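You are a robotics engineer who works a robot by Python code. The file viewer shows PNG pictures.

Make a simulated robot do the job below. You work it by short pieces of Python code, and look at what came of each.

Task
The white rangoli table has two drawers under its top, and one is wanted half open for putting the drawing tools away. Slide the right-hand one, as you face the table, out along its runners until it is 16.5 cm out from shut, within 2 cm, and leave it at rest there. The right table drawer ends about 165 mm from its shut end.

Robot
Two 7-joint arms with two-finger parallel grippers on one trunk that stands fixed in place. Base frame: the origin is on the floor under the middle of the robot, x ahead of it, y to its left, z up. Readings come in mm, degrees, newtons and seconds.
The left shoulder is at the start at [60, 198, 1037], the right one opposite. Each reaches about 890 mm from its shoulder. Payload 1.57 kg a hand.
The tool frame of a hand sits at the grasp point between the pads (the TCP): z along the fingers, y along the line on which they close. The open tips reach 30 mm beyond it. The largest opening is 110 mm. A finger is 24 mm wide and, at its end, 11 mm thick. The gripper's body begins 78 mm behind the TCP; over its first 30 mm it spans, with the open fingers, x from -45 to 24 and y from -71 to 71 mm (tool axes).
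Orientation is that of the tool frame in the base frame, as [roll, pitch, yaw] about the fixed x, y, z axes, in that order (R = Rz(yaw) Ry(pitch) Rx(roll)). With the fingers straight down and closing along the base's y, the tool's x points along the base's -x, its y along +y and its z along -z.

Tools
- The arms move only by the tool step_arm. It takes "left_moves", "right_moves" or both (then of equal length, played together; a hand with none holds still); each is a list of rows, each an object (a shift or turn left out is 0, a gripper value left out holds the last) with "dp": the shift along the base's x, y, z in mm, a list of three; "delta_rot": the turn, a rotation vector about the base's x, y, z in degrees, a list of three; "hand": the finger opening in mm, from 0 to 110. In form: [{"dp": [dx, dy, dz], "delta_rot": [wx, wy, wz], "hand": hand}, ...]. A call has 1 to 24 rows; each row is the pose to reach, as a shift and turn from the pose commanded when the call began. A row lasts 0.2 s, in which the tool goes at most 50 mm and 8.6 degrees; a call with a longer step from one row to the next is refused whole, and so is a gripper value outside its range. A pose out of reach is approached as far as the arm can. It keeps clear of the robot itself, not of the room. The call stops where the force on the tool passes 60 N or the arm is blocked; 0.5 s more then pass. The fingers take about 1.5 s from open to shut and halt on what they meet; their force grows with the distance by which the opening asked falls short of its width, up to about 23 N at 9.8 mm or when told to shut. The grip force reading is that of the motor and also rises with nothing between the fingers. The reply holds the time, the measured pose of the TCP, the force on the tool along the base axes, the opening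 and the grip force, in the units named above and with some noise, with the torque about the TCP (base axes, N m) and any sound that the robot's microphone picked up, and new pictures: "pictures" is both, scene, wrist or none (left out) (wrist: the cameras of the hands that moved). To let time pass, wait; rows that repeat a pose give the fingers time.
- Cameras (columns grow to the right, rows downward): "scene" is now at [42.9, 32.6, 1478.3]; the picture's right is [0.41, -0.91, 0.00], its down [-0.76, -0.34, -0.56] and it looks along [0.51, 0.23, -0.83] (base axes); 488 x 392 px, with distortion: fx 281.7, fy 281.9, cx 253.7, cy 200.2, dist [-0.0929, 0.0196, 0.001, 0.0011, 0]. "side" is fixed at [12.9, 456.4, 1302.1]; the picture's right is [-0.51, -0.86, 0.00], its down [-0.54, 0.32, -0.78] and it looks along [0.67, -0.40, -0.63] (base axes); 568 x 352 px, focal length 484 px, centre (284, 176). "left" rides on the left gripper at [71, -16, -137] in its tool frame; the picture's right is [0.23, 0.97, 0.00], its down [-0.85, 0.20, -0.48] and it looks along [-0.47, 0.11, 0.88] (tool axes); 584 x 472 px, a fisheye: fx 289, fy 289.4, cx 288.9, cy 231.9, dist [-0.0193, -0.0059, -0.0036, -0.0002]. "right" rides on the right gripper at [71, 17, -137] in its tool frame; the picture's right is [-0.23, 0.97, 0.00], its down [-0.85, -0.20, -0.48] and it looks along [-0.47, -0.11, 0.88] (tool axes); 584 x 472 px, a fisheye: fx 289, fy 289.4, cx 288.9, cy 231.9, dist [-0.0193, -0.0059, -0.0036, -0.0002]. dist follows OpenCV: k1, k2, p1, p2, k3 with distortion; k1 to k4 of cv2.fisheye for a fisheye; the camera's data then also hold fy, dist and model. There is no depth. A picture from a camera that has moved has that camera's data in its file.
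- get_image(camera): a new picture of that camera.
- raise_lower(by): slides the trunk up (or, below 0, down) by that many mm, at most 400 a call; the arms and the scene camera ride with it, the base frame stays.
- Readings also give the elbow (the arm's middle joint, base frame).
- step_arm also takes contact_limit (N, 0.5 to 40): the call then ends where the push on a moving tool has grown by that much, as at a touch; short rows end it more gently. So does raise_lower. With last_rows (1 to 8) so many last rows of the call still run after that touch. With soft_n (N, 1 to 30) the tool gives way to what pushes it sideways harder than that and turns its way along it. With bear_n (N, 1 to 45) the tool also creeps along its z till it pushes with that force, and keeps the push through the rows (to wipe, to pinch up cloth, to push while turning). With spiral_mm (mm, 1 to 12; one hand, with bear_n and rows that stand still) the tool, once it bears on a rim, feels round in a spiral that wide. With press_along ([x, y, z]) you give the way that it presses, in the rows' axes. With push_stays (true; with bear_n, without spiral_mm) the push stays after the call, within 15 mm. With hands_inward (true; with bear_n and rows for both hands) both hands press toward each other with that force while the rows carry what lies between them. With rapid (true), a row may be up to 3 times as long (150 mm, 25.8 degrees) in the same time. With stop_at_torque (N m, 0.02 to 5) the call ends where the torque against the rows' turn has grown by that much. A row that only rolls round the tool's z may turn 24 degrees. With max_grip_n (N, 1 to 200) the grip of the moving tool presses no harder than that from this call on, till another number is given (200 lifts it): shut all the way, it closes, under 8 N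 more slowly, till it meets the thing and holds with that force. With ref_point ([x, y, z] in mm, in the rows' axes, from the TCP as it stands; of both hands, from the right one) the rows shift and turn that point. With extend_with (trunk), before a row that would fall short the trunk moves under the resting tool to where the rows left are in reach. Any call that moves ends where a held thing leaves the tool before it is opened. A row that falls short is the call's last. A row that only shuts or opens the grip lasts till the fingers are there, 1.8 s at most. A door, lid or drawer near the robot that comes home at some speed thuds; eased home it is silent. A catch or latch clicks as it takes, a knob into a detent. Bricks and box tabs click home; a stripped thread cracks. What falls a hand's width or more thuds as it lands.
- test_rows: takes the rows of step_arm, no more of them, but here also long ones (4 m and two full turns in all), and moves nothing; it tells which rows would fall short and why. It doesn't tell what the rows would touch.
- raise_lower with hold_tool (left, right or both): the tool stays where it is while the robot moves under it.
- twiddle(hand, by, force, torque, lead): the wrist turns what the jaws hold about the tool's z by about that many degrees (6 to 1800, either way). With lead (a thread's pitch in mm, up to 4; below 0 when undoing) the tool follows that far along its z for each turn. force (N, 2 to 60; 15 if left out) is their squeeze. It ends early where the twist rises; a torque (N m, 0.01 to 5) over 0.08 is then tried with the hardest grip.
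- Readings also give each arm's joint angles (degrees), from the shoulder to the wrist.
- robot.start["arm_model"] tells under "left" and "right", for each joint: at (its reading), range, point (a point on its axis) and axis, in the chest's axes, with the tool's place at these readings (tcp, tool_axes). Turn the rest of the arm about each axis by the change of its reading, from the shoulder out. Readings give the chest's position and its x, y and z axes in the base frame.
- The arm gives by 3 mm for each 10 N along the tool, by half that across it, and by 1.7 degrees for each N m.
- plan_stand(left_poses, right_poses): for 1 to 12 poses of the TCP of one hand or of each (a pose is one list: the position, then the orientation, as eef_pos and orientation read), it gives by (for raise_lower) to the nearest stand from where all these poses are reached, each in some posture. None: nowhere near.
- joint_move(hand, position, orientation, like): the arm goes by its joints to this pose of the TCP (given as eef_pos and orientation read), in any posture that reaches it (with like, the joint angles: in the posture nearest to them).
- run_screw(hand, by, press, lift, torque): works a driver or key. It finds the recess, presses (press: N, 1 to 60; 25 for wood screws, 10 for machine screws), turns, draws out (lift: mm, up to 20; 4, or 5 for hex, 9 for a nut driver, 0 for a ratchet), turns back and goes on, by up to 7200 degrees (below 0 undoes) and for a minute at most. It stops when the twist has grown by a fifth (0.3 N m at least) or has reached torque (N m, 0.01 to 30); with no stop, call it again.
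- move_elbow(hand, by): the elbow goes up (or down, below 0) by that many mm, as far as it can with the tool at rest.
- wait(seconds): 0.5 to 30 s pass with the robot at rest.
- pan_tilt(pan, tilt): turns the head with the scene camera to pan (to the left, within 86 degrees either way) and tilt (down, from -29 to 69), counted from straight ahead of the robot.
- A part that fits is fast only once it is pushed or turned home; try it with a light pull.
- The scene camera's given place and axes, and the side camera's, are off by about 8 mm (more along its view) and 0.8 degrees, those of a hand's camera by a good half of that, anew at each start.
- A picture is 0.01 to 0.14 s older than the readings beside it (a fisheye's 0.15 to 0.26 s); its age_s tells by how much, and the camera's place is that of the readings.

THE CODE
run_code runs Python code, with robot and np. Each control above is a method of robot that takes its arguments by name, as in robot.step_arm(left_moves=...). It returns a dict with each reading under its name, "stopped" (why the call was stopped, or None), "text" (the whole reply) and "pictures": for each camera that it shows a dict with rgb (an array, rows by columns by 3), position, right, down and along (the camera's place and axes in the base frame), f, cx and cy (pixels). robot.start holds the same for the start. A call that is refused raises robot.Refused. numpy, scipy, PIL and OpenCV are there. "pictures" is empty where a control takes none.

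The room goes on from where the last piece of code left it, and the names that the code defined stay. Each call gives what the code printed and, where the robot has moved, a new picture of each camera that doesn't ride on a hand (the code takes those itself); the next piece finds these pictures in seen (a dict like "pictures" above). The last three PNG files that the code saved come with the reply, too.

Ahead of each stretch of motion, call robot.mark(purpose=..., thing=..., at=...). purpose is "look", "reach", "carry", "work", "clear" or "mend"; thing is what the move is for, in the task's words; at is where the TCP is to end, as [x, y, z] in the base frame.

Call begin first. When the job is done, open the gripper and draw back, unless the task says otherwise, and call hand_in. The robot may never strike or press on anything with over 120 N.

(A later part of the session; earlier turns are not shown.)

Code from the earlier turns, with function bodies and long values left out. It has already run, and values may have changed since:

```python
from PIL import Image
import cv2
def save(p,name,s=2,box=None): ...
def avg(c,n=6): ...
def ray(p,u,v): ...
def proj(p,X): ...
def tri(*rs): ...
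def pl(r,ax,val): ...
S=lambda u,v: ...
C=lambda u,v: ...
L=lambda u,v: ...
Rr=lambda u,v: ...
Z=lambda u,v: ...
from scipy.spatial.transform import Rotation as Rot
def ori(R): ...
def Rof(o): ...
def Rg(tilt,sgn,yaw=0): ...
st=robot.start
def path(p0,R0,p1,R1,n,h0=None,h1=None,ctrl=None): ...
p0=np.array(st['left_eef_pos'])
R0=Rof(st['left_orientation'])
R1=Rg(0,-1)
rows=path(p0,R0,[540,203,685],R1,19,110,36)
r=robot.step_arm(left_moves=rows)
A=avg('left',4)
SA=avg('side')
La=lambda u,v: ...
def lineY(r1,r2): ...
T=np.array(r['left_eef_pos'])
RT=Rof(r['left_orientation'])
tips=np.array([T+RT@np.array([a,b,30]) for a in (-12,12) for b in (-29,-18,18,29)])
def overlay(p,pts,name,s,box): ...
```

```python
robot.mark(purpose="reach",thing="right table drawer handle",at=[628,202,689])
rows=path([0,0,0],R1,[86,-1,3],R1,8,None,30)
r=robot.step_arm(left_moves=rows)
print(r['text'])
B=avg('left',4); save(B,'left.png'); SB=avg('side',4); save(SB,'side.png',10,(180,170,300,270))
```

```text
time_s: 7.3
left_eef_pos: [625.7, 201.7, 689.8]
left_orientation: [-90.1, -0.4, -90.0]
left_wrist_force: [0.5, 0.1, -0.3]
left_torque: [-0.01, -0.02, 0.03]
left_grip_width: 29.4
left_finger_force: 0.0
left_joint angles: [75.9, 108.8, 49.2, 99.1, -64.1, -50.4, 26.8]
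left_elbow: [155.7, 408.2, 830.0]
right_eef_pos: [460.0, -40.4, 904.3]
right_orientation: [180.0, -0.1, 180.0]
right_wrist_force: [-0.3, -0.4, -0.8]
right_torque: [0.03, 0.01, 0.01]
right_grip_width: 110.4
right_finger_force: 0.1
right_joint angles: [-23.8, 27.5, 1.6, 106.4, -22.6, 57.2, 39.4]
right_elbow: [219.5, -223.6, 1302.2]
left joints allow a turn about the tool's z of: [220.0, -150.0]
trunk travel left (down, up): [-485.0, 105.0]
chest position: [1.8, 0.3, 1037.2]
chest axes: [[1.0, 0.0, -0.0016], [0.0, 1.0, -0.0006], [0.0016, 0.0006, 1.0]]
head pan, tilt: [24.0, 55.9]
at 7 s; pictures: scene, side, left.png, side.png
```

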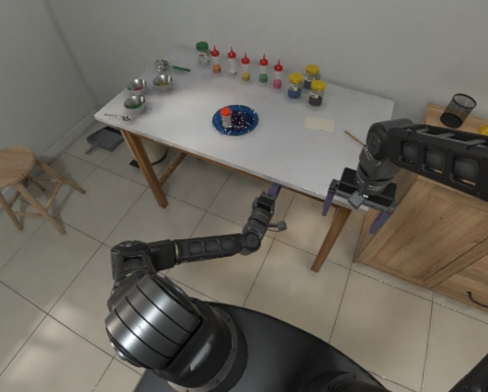

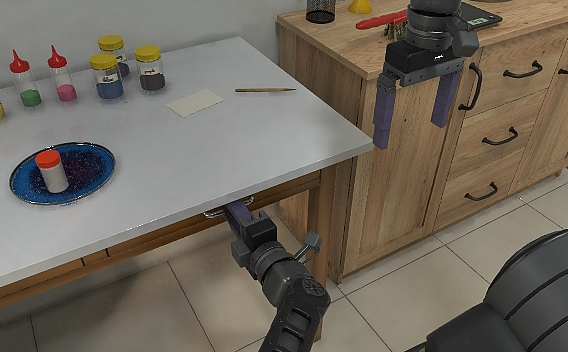

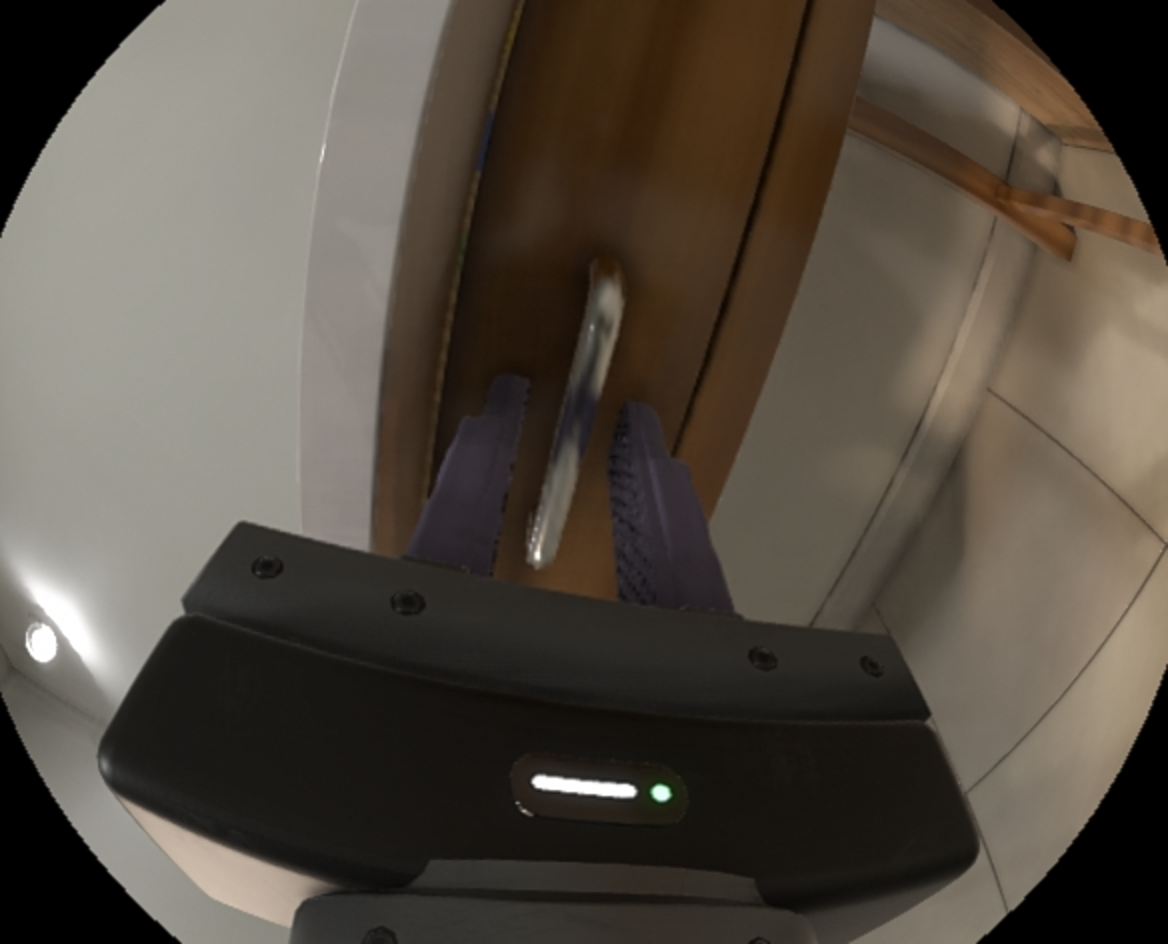

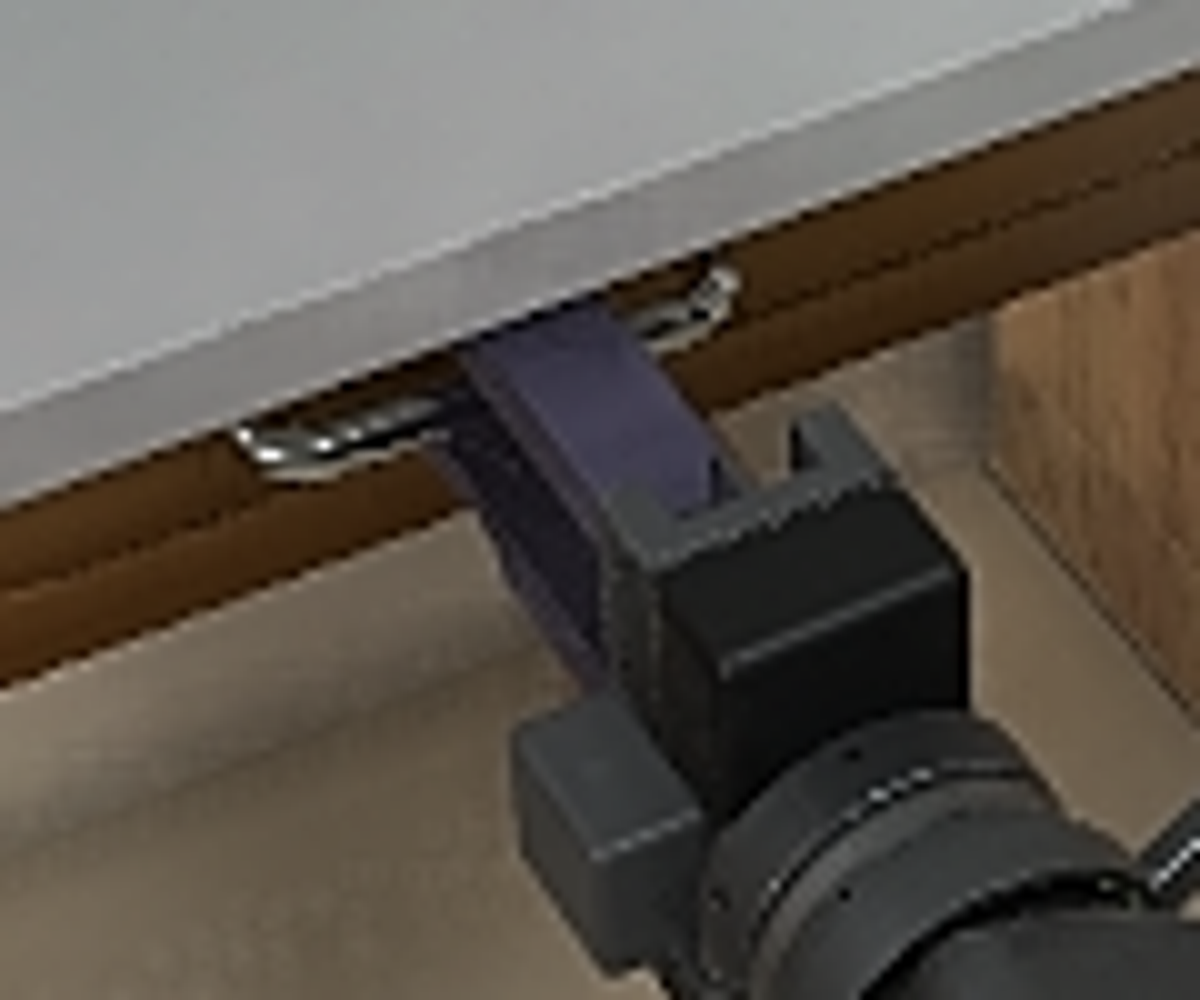

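```python
Lb=lambda u,v:ray(B,u/2,v/2)
print('left end',tri(La(541,441),Lb(538,560)),'mid',lineY(Lb(576,420),Z(620,465)))
print('drawer bottom',lineY(La(656,330),Lb(718,330)),'rail',lineY(La(703,330),Lb(782,330)))
robot.mark(purpose="reach",thing="right table drawer handle",at=[626,202,689])
r=robot.step_arm(left_moves=[{'hand':0}])
print(r['text']); G0=np.array(r['left_eef_pos'])
G=avg('left',4); save(G,'left.png')
```

```text
left end (array([643.1, 251.9, 692.9]), array([0.9, 0.9])) mid [630.8 193.3 692.8]
drawer bottom [668.1 195.2 651.7] rail [671.8 190.2 628.7]
time_s: 8.3
left_eef_pos: [625.4, 201.8, 689.8]
left_orientation: [-90.2, 0.0, -90.0]
left_wrist_force: [-0.4, 0.5, 0.6]
left_mean force: [0.34, -0.03, 0.1]
left_torque: [0.08, -0.01, 0.0]
left_grip_width: 9.7
left_finger_force: 22.9
left_joint angles: [75.9, 108.8, 49.2, 99.2, -64.0, -50.4, 26.5]
left_elbow: [154.3, 409.0, 835.0]
right_eef_pos: [460.2, -40.4, 904.3]
right_orientation: [180.0, -0.1, 180.0]
right_wrist_force: [-0.2, 0.7, -0.5]
right_mean force: [-0.16, -0.04, 0.32]
right_torque: [0.05, -0.04, -0.01]
right_grip_width: 110.4
right_finger_force: 0.2
right_joint angles: [-23.8, 27.5, 1.6, 106.3, -22.6, 57.2, 39.4]
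right_elbow: [219.5, -223.6, 1302.2]
left joints allow a turn about the tool's z of: [220.0, -150.0]
trunk travel left (down, up): [-485.0, 105.0]
chest position: [1.9, 0.3, 1037.2]
chest axes: [[1.0, 0.0, -0.0016], [0.0, 1.0, -0.0006], [0.0016, 0.0006, 1.0]]
head pan, tilt: [24.0, 55.9]
at 8 s; pictures: scene, side, left.png
```

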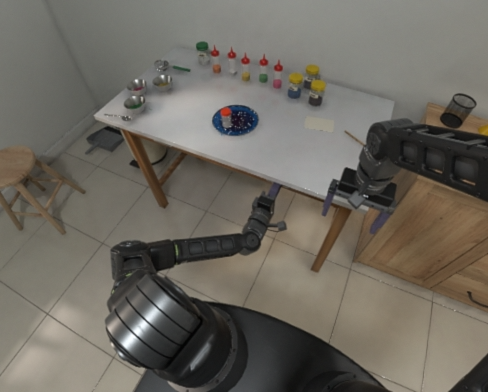

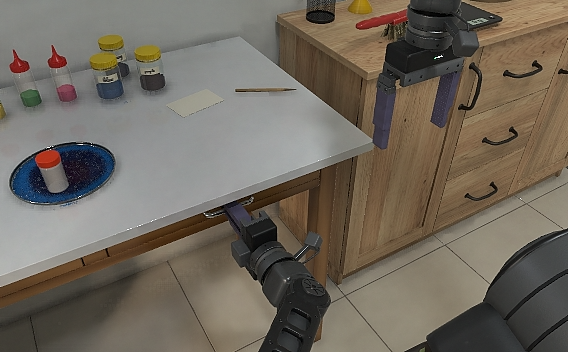

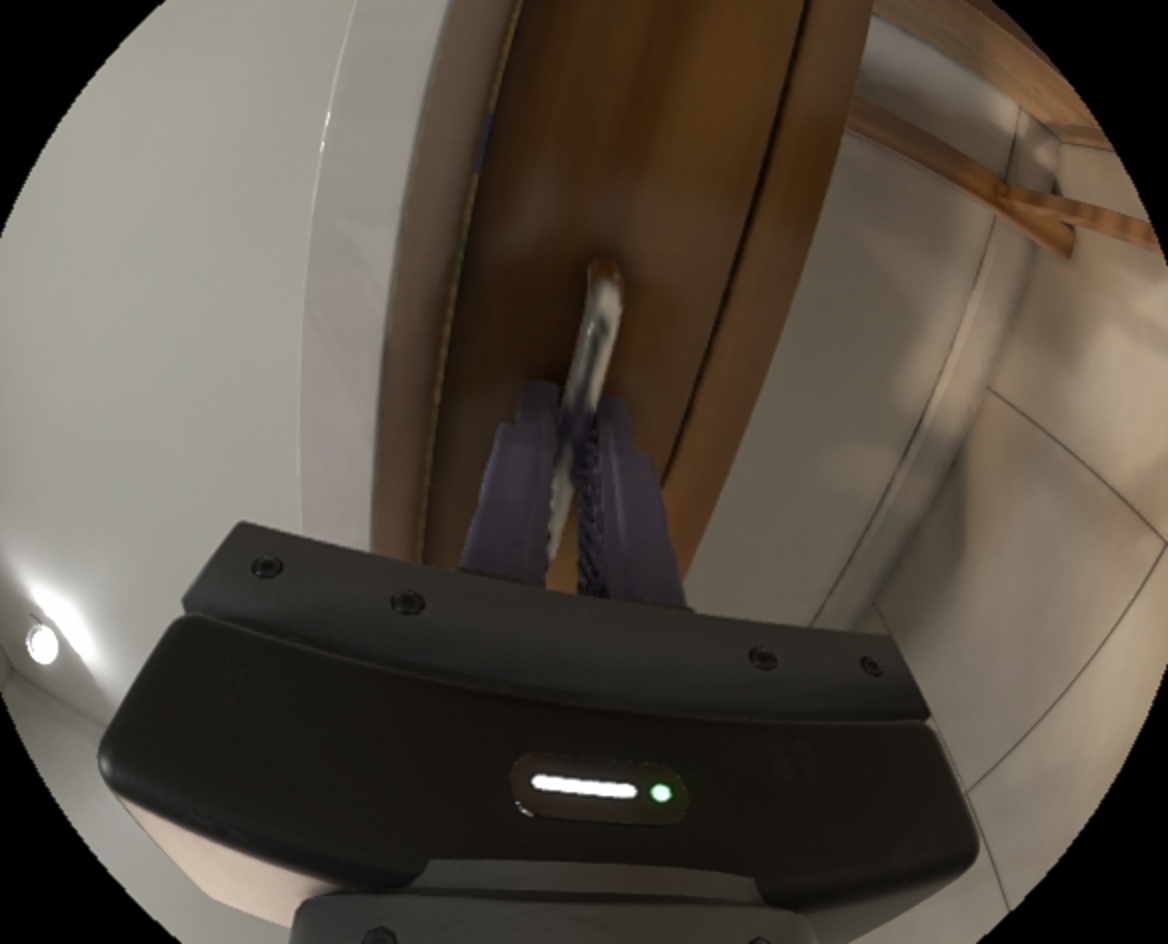

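```python
rows=[{'dp':q['dp']} for q in path([0,0,0],R1,[-166,0,0],R1,18)]
t=robot.test_rows(left_moves=rows+[{'dp':[-200,0,0]},{'dp':[-240,0,0]}]); print(t['text'])
if robot.test_rows(left_moves=rows)['text'].startswith('every'):
    robot.mark(purpose="work",thing="right table drawer",at=[460,202,689])
    r=robot.step_arm(left_moves=rows,soft_n=6)
    print(r['text']); print(np.array(r['left_eef_pos'])-G0)
    H=avg('left',4); save(H,'left.png'); SH=avg('side',4); save(SH,'side.png',3)
```

```text
every row is in reach
time_s: 12.3
left_eef_pos: [460.1, 202.8, 690.4]
left_orientation: [-90.2, 0.0, -90.0]
left_wrist_force: [2.1, 0.0, -0.6]
left_torque: [0.08, -0.02, 0.03]
left_grip_width: 9.7
left_finger_force: 23.1
left_joint angles: [94.1, 100.1, 28.7, 121.1, -77.3, -62.9, 26.7]
left_elbow: [54.9, 446.0, 856.2]
right_eef_pos: [460.1, -40.4, 904.3]
right_orientation: [180.0, -0.1, 180.0]
right_wrist_force: [-0.2, -0.1, 0.2]
right_torque: [0.01, -0.02, 0.02]
right_grip_width: 110.4
right_finger_force: 0.1
right_joint angles: [-23.7, 27.6, 1.6, 106.3, -22.5, 57.2, 39.4]
right_elbow: [221.9, -219.9, 1300.6]
left joints allow a turn about the tool's z of: [200.0, -140.0]
trunk travel left (down, up): [-485.0, 105.0]
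chest position: [1.5, 0.3, 1037.2]
chest axes: [[1.0, -0.0001, -0.0012], [0.0001, 1.0, -0.0007], [0.0012, 0.0007, 1.0]]
head pan, tilt: [24.0, 55.9]
[-165.3    1.     0.6]
at 12 s; pictures: scene, side, left.png, side.png
```

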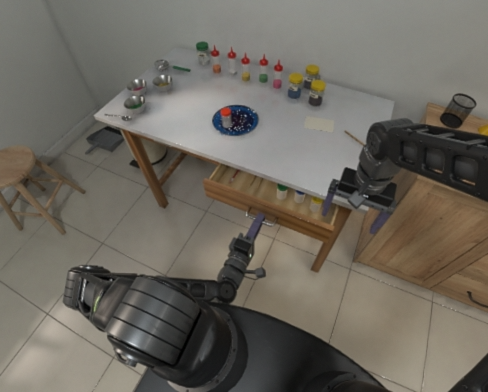

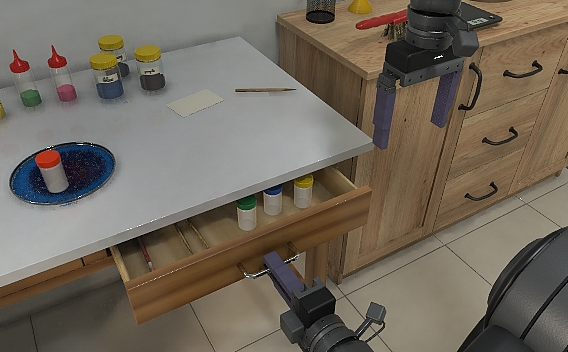

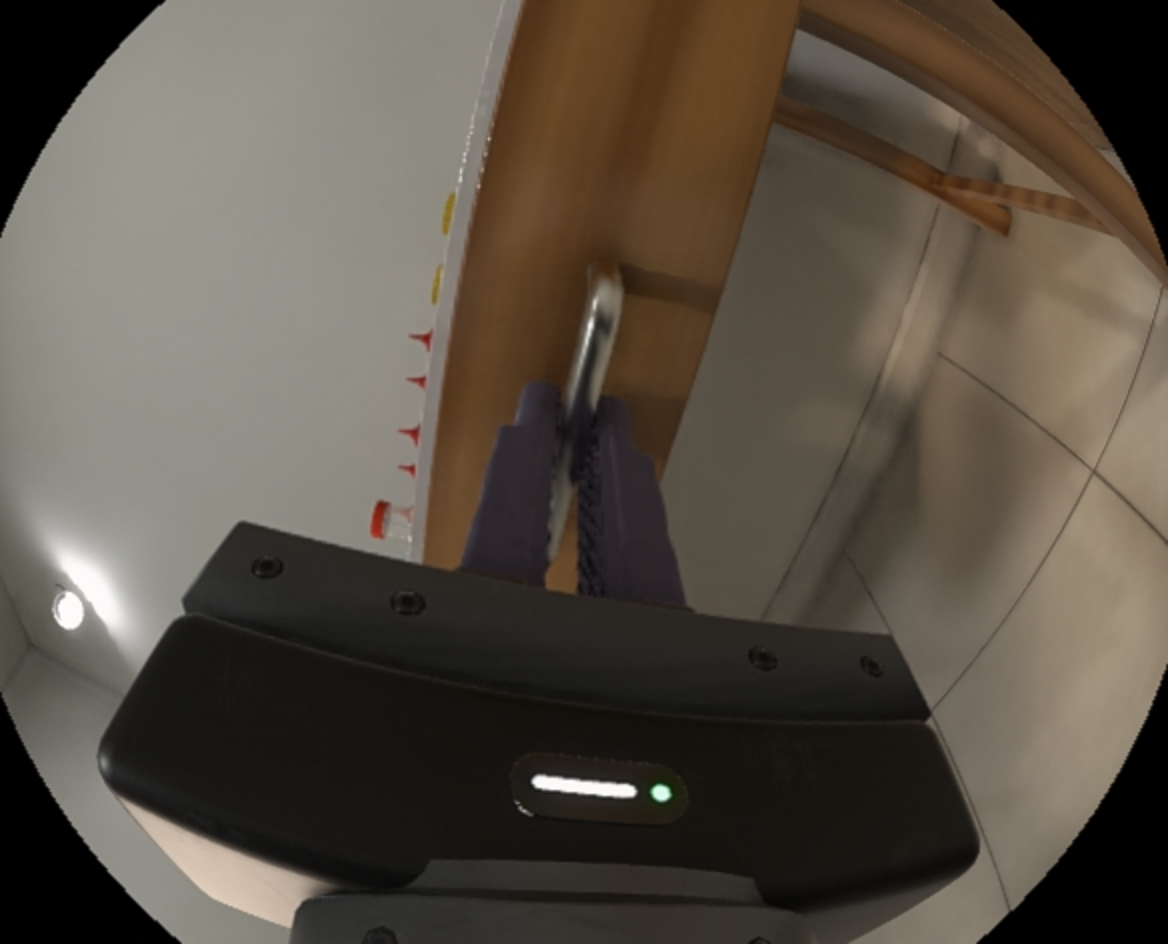

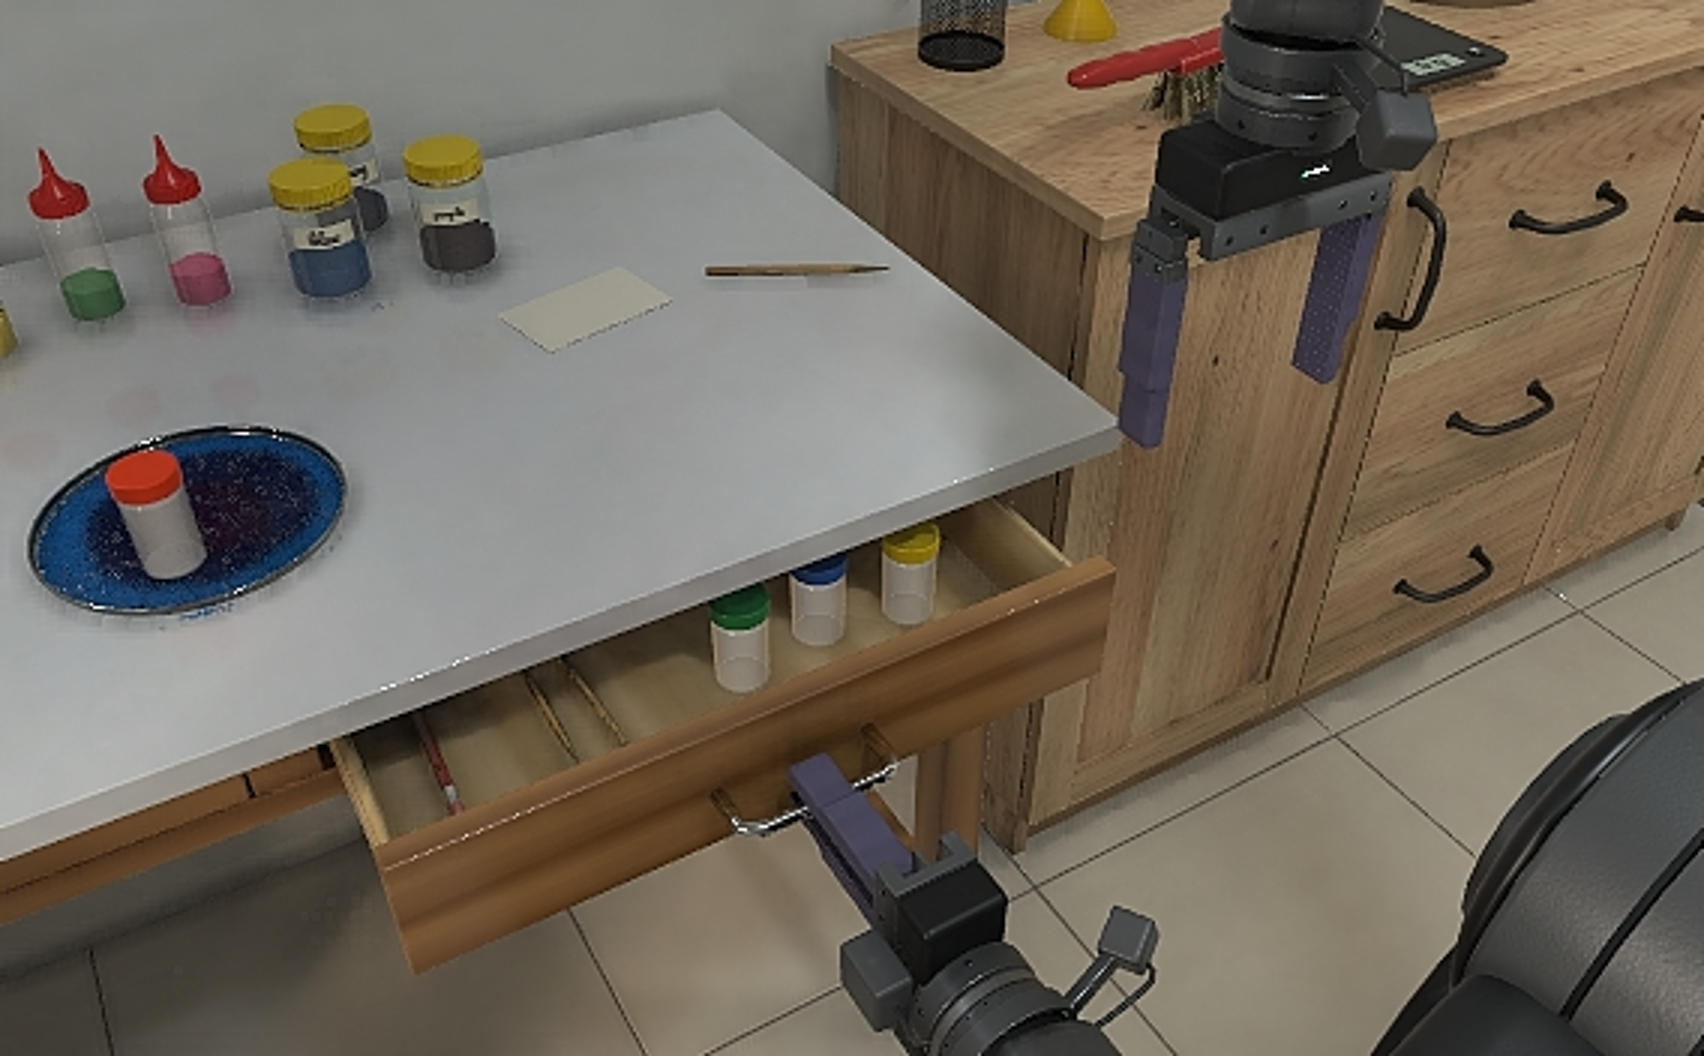

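```python
rows=[{'hand':40}]+[{'dp':q['dp'],'hand':q['hand']} for q in path([0,0,0],R1,[-85,0,0],R1,7,40,80)]
t=robot.test_rows(left_moves=rows); print(t['text'])
if t['text'].startswith('every'):
    robot.mark(purpose="clear",thing="right table drawer",at=[375,203,690])
    r=robot.step_arm(left_moves=rows); print(r['text'])
    E=avg('left',4); save(E,'left.png'); SE=avg('side',4); save(SE,'side.png',3)
```

```text
every row is in reach
time_s: 14.7
left_eef_pos: [372.5, 202.3, 689.5]
left_orientation: [-90.3, -0.1, -90.1]
left_wrist_force: [-0.6, 0.4, -0.3]
left_torque: [0.03, 0.0, -0.01]
left_grip_width: 80.4
left_finger_force: 0.1
left_joint angles: [102.9, 95.7, 16.9, 127.0, -89.3, -67.6, 29.1]
left_elbow: [0.7, 457.4, 871.8]
right_eef_pos: [459.8, -40.4, 904.4]
right_orientation: [180.0, -0.1, 180.0]
right_wrist_force: [-0.5, -0.1, -0.3]
right_torque: [0.04, -0.01, 0.0]
right_grip_width: 110.4
right_finger_force: 0.0
right_joint angles: [-23.7, 27.5, 1.6, 106.2, -22.5, 57.4, 39.3]
right_elbow: [217.8, -217.8, 1301.7]
left joints allow a turn about the tool's z of: [200.0, -140.0]
trunk travel left (down, up): [-485.0, 105.0]
chest position: [0.5, 0.5, 1036.7]
chest axes: [[1.0, 0.0, -0.0007], [0.0, 1.0, -0.0007], [0.0007, 0.0007, 1.0]]
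head pan, tilt: [24.0, 55.9]
at 15 s; pictures: scene, side, left.png, side.png
```

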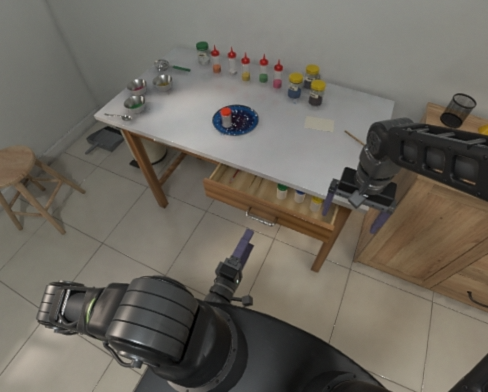

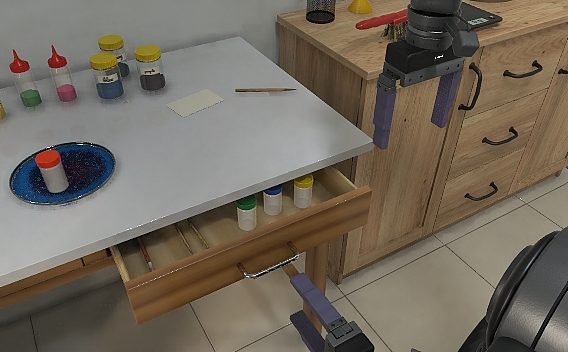

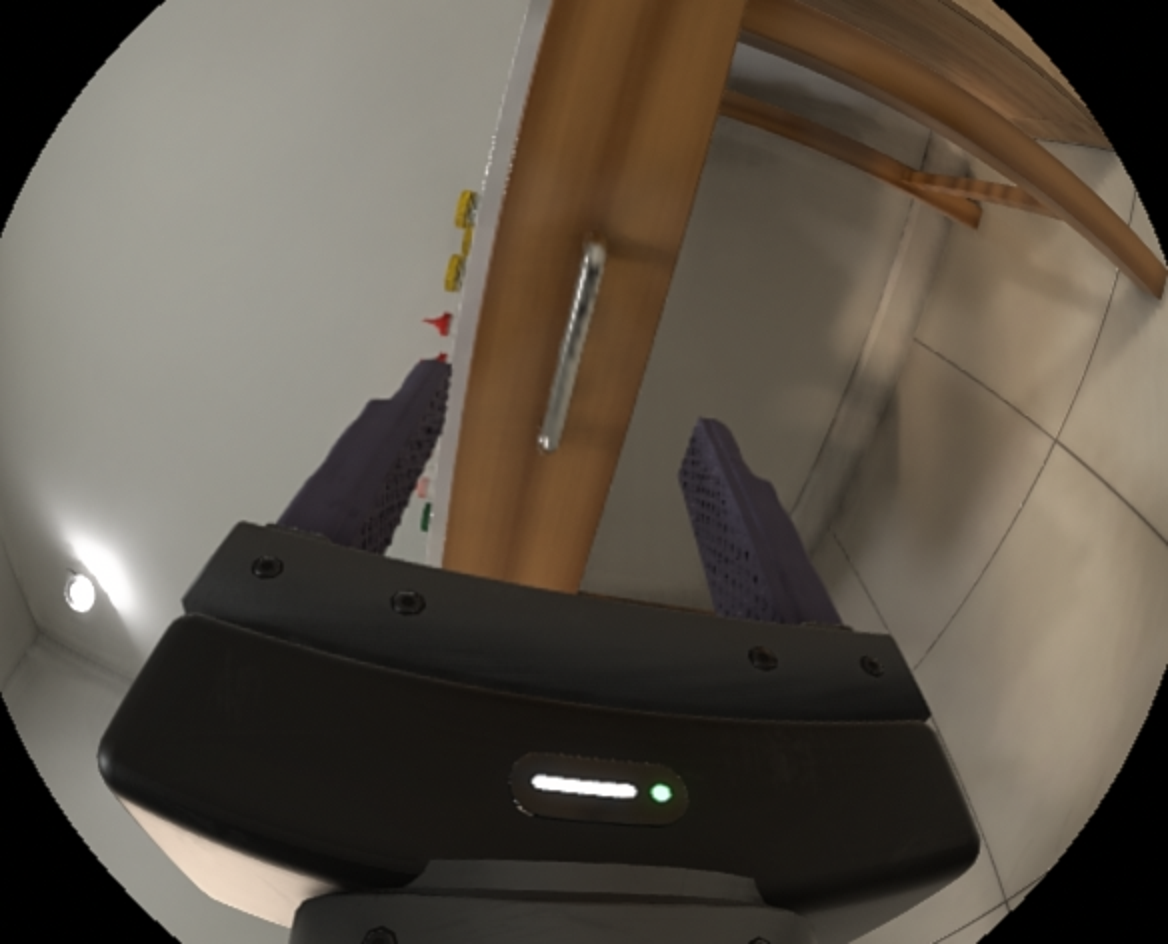

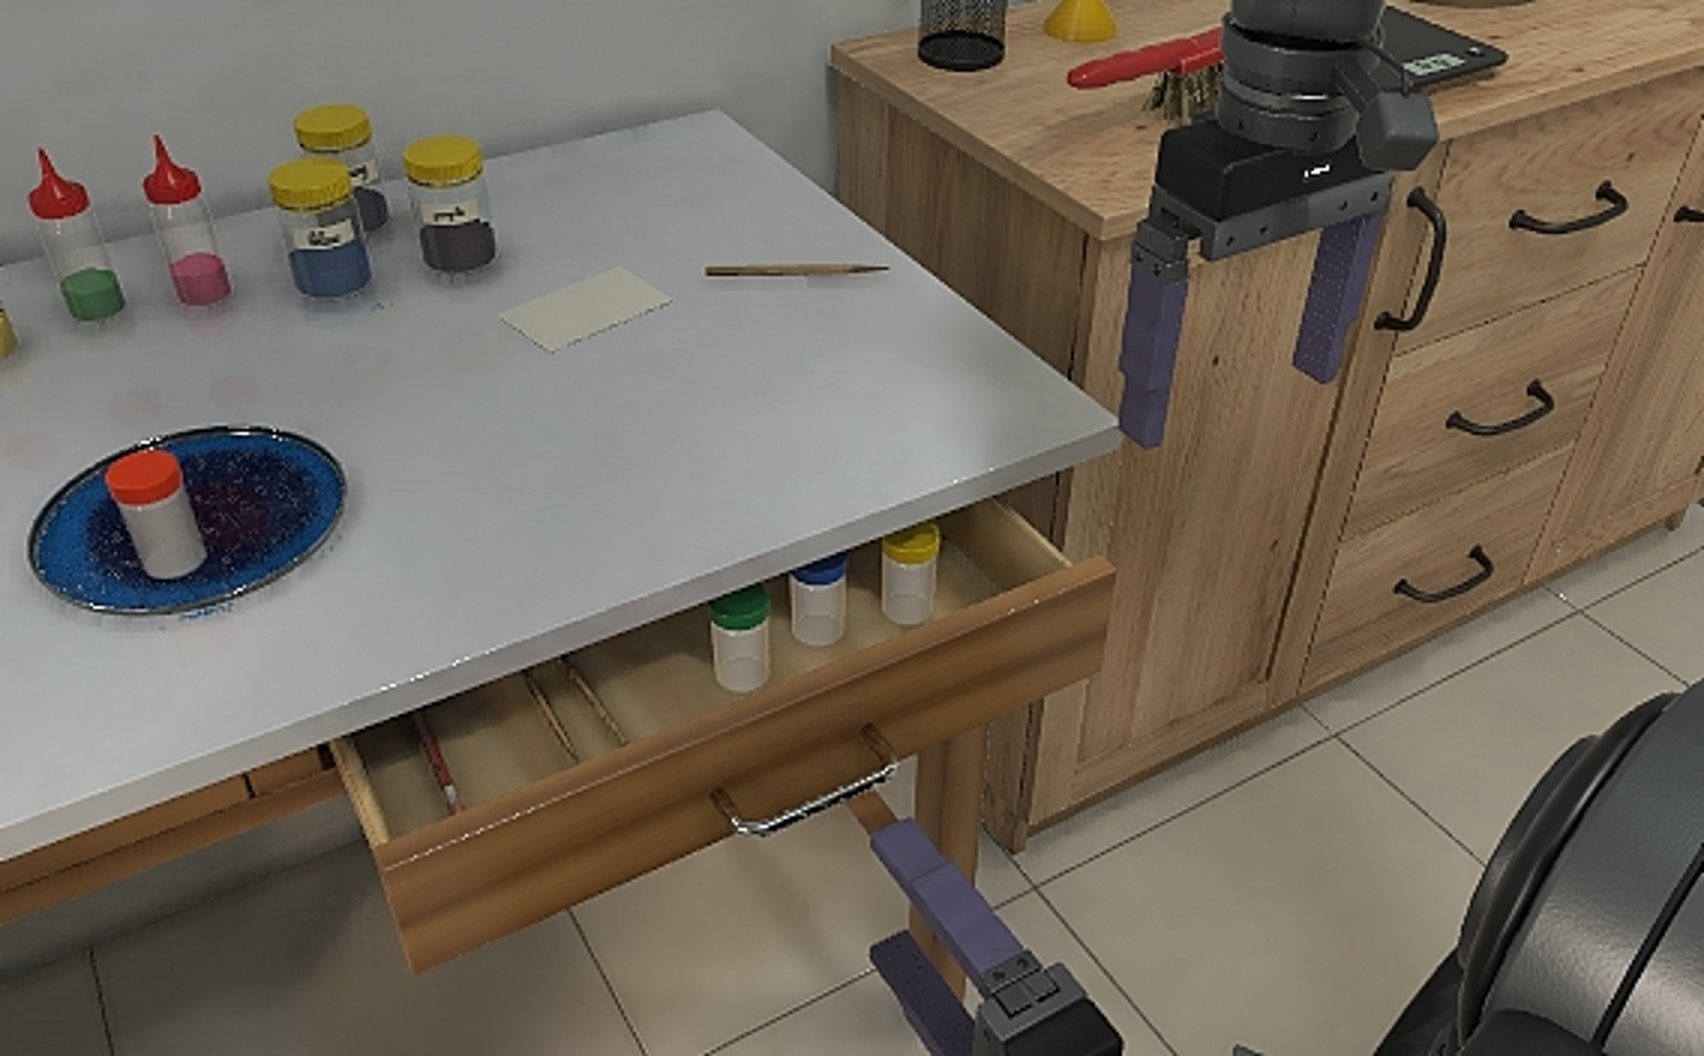

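```python
a=pl(S(417,975),2,650); b=pl(S(326,769),2,650); c=pl(S(251,796),2,650)
print('corner now',a,'at start',b,'left drawer',c,'out by',b[0]-a[0],c[0]-a[0])
print('handle',pl(Z(620,465),2,690)-pl(S(818,805),2,690))
```

```text
corner now [506.9 427.2 650. ] at start [672.6 430.6 650. ] left drawer [673.9 473.8 650. ] out by 165.78807224870934 167.05888272618824
handle [163.3  -4.5   0. ]
at 15 s; pictures: none, as the robot has not moved
```

Request:
hand_in()

```text
Handed in.
```

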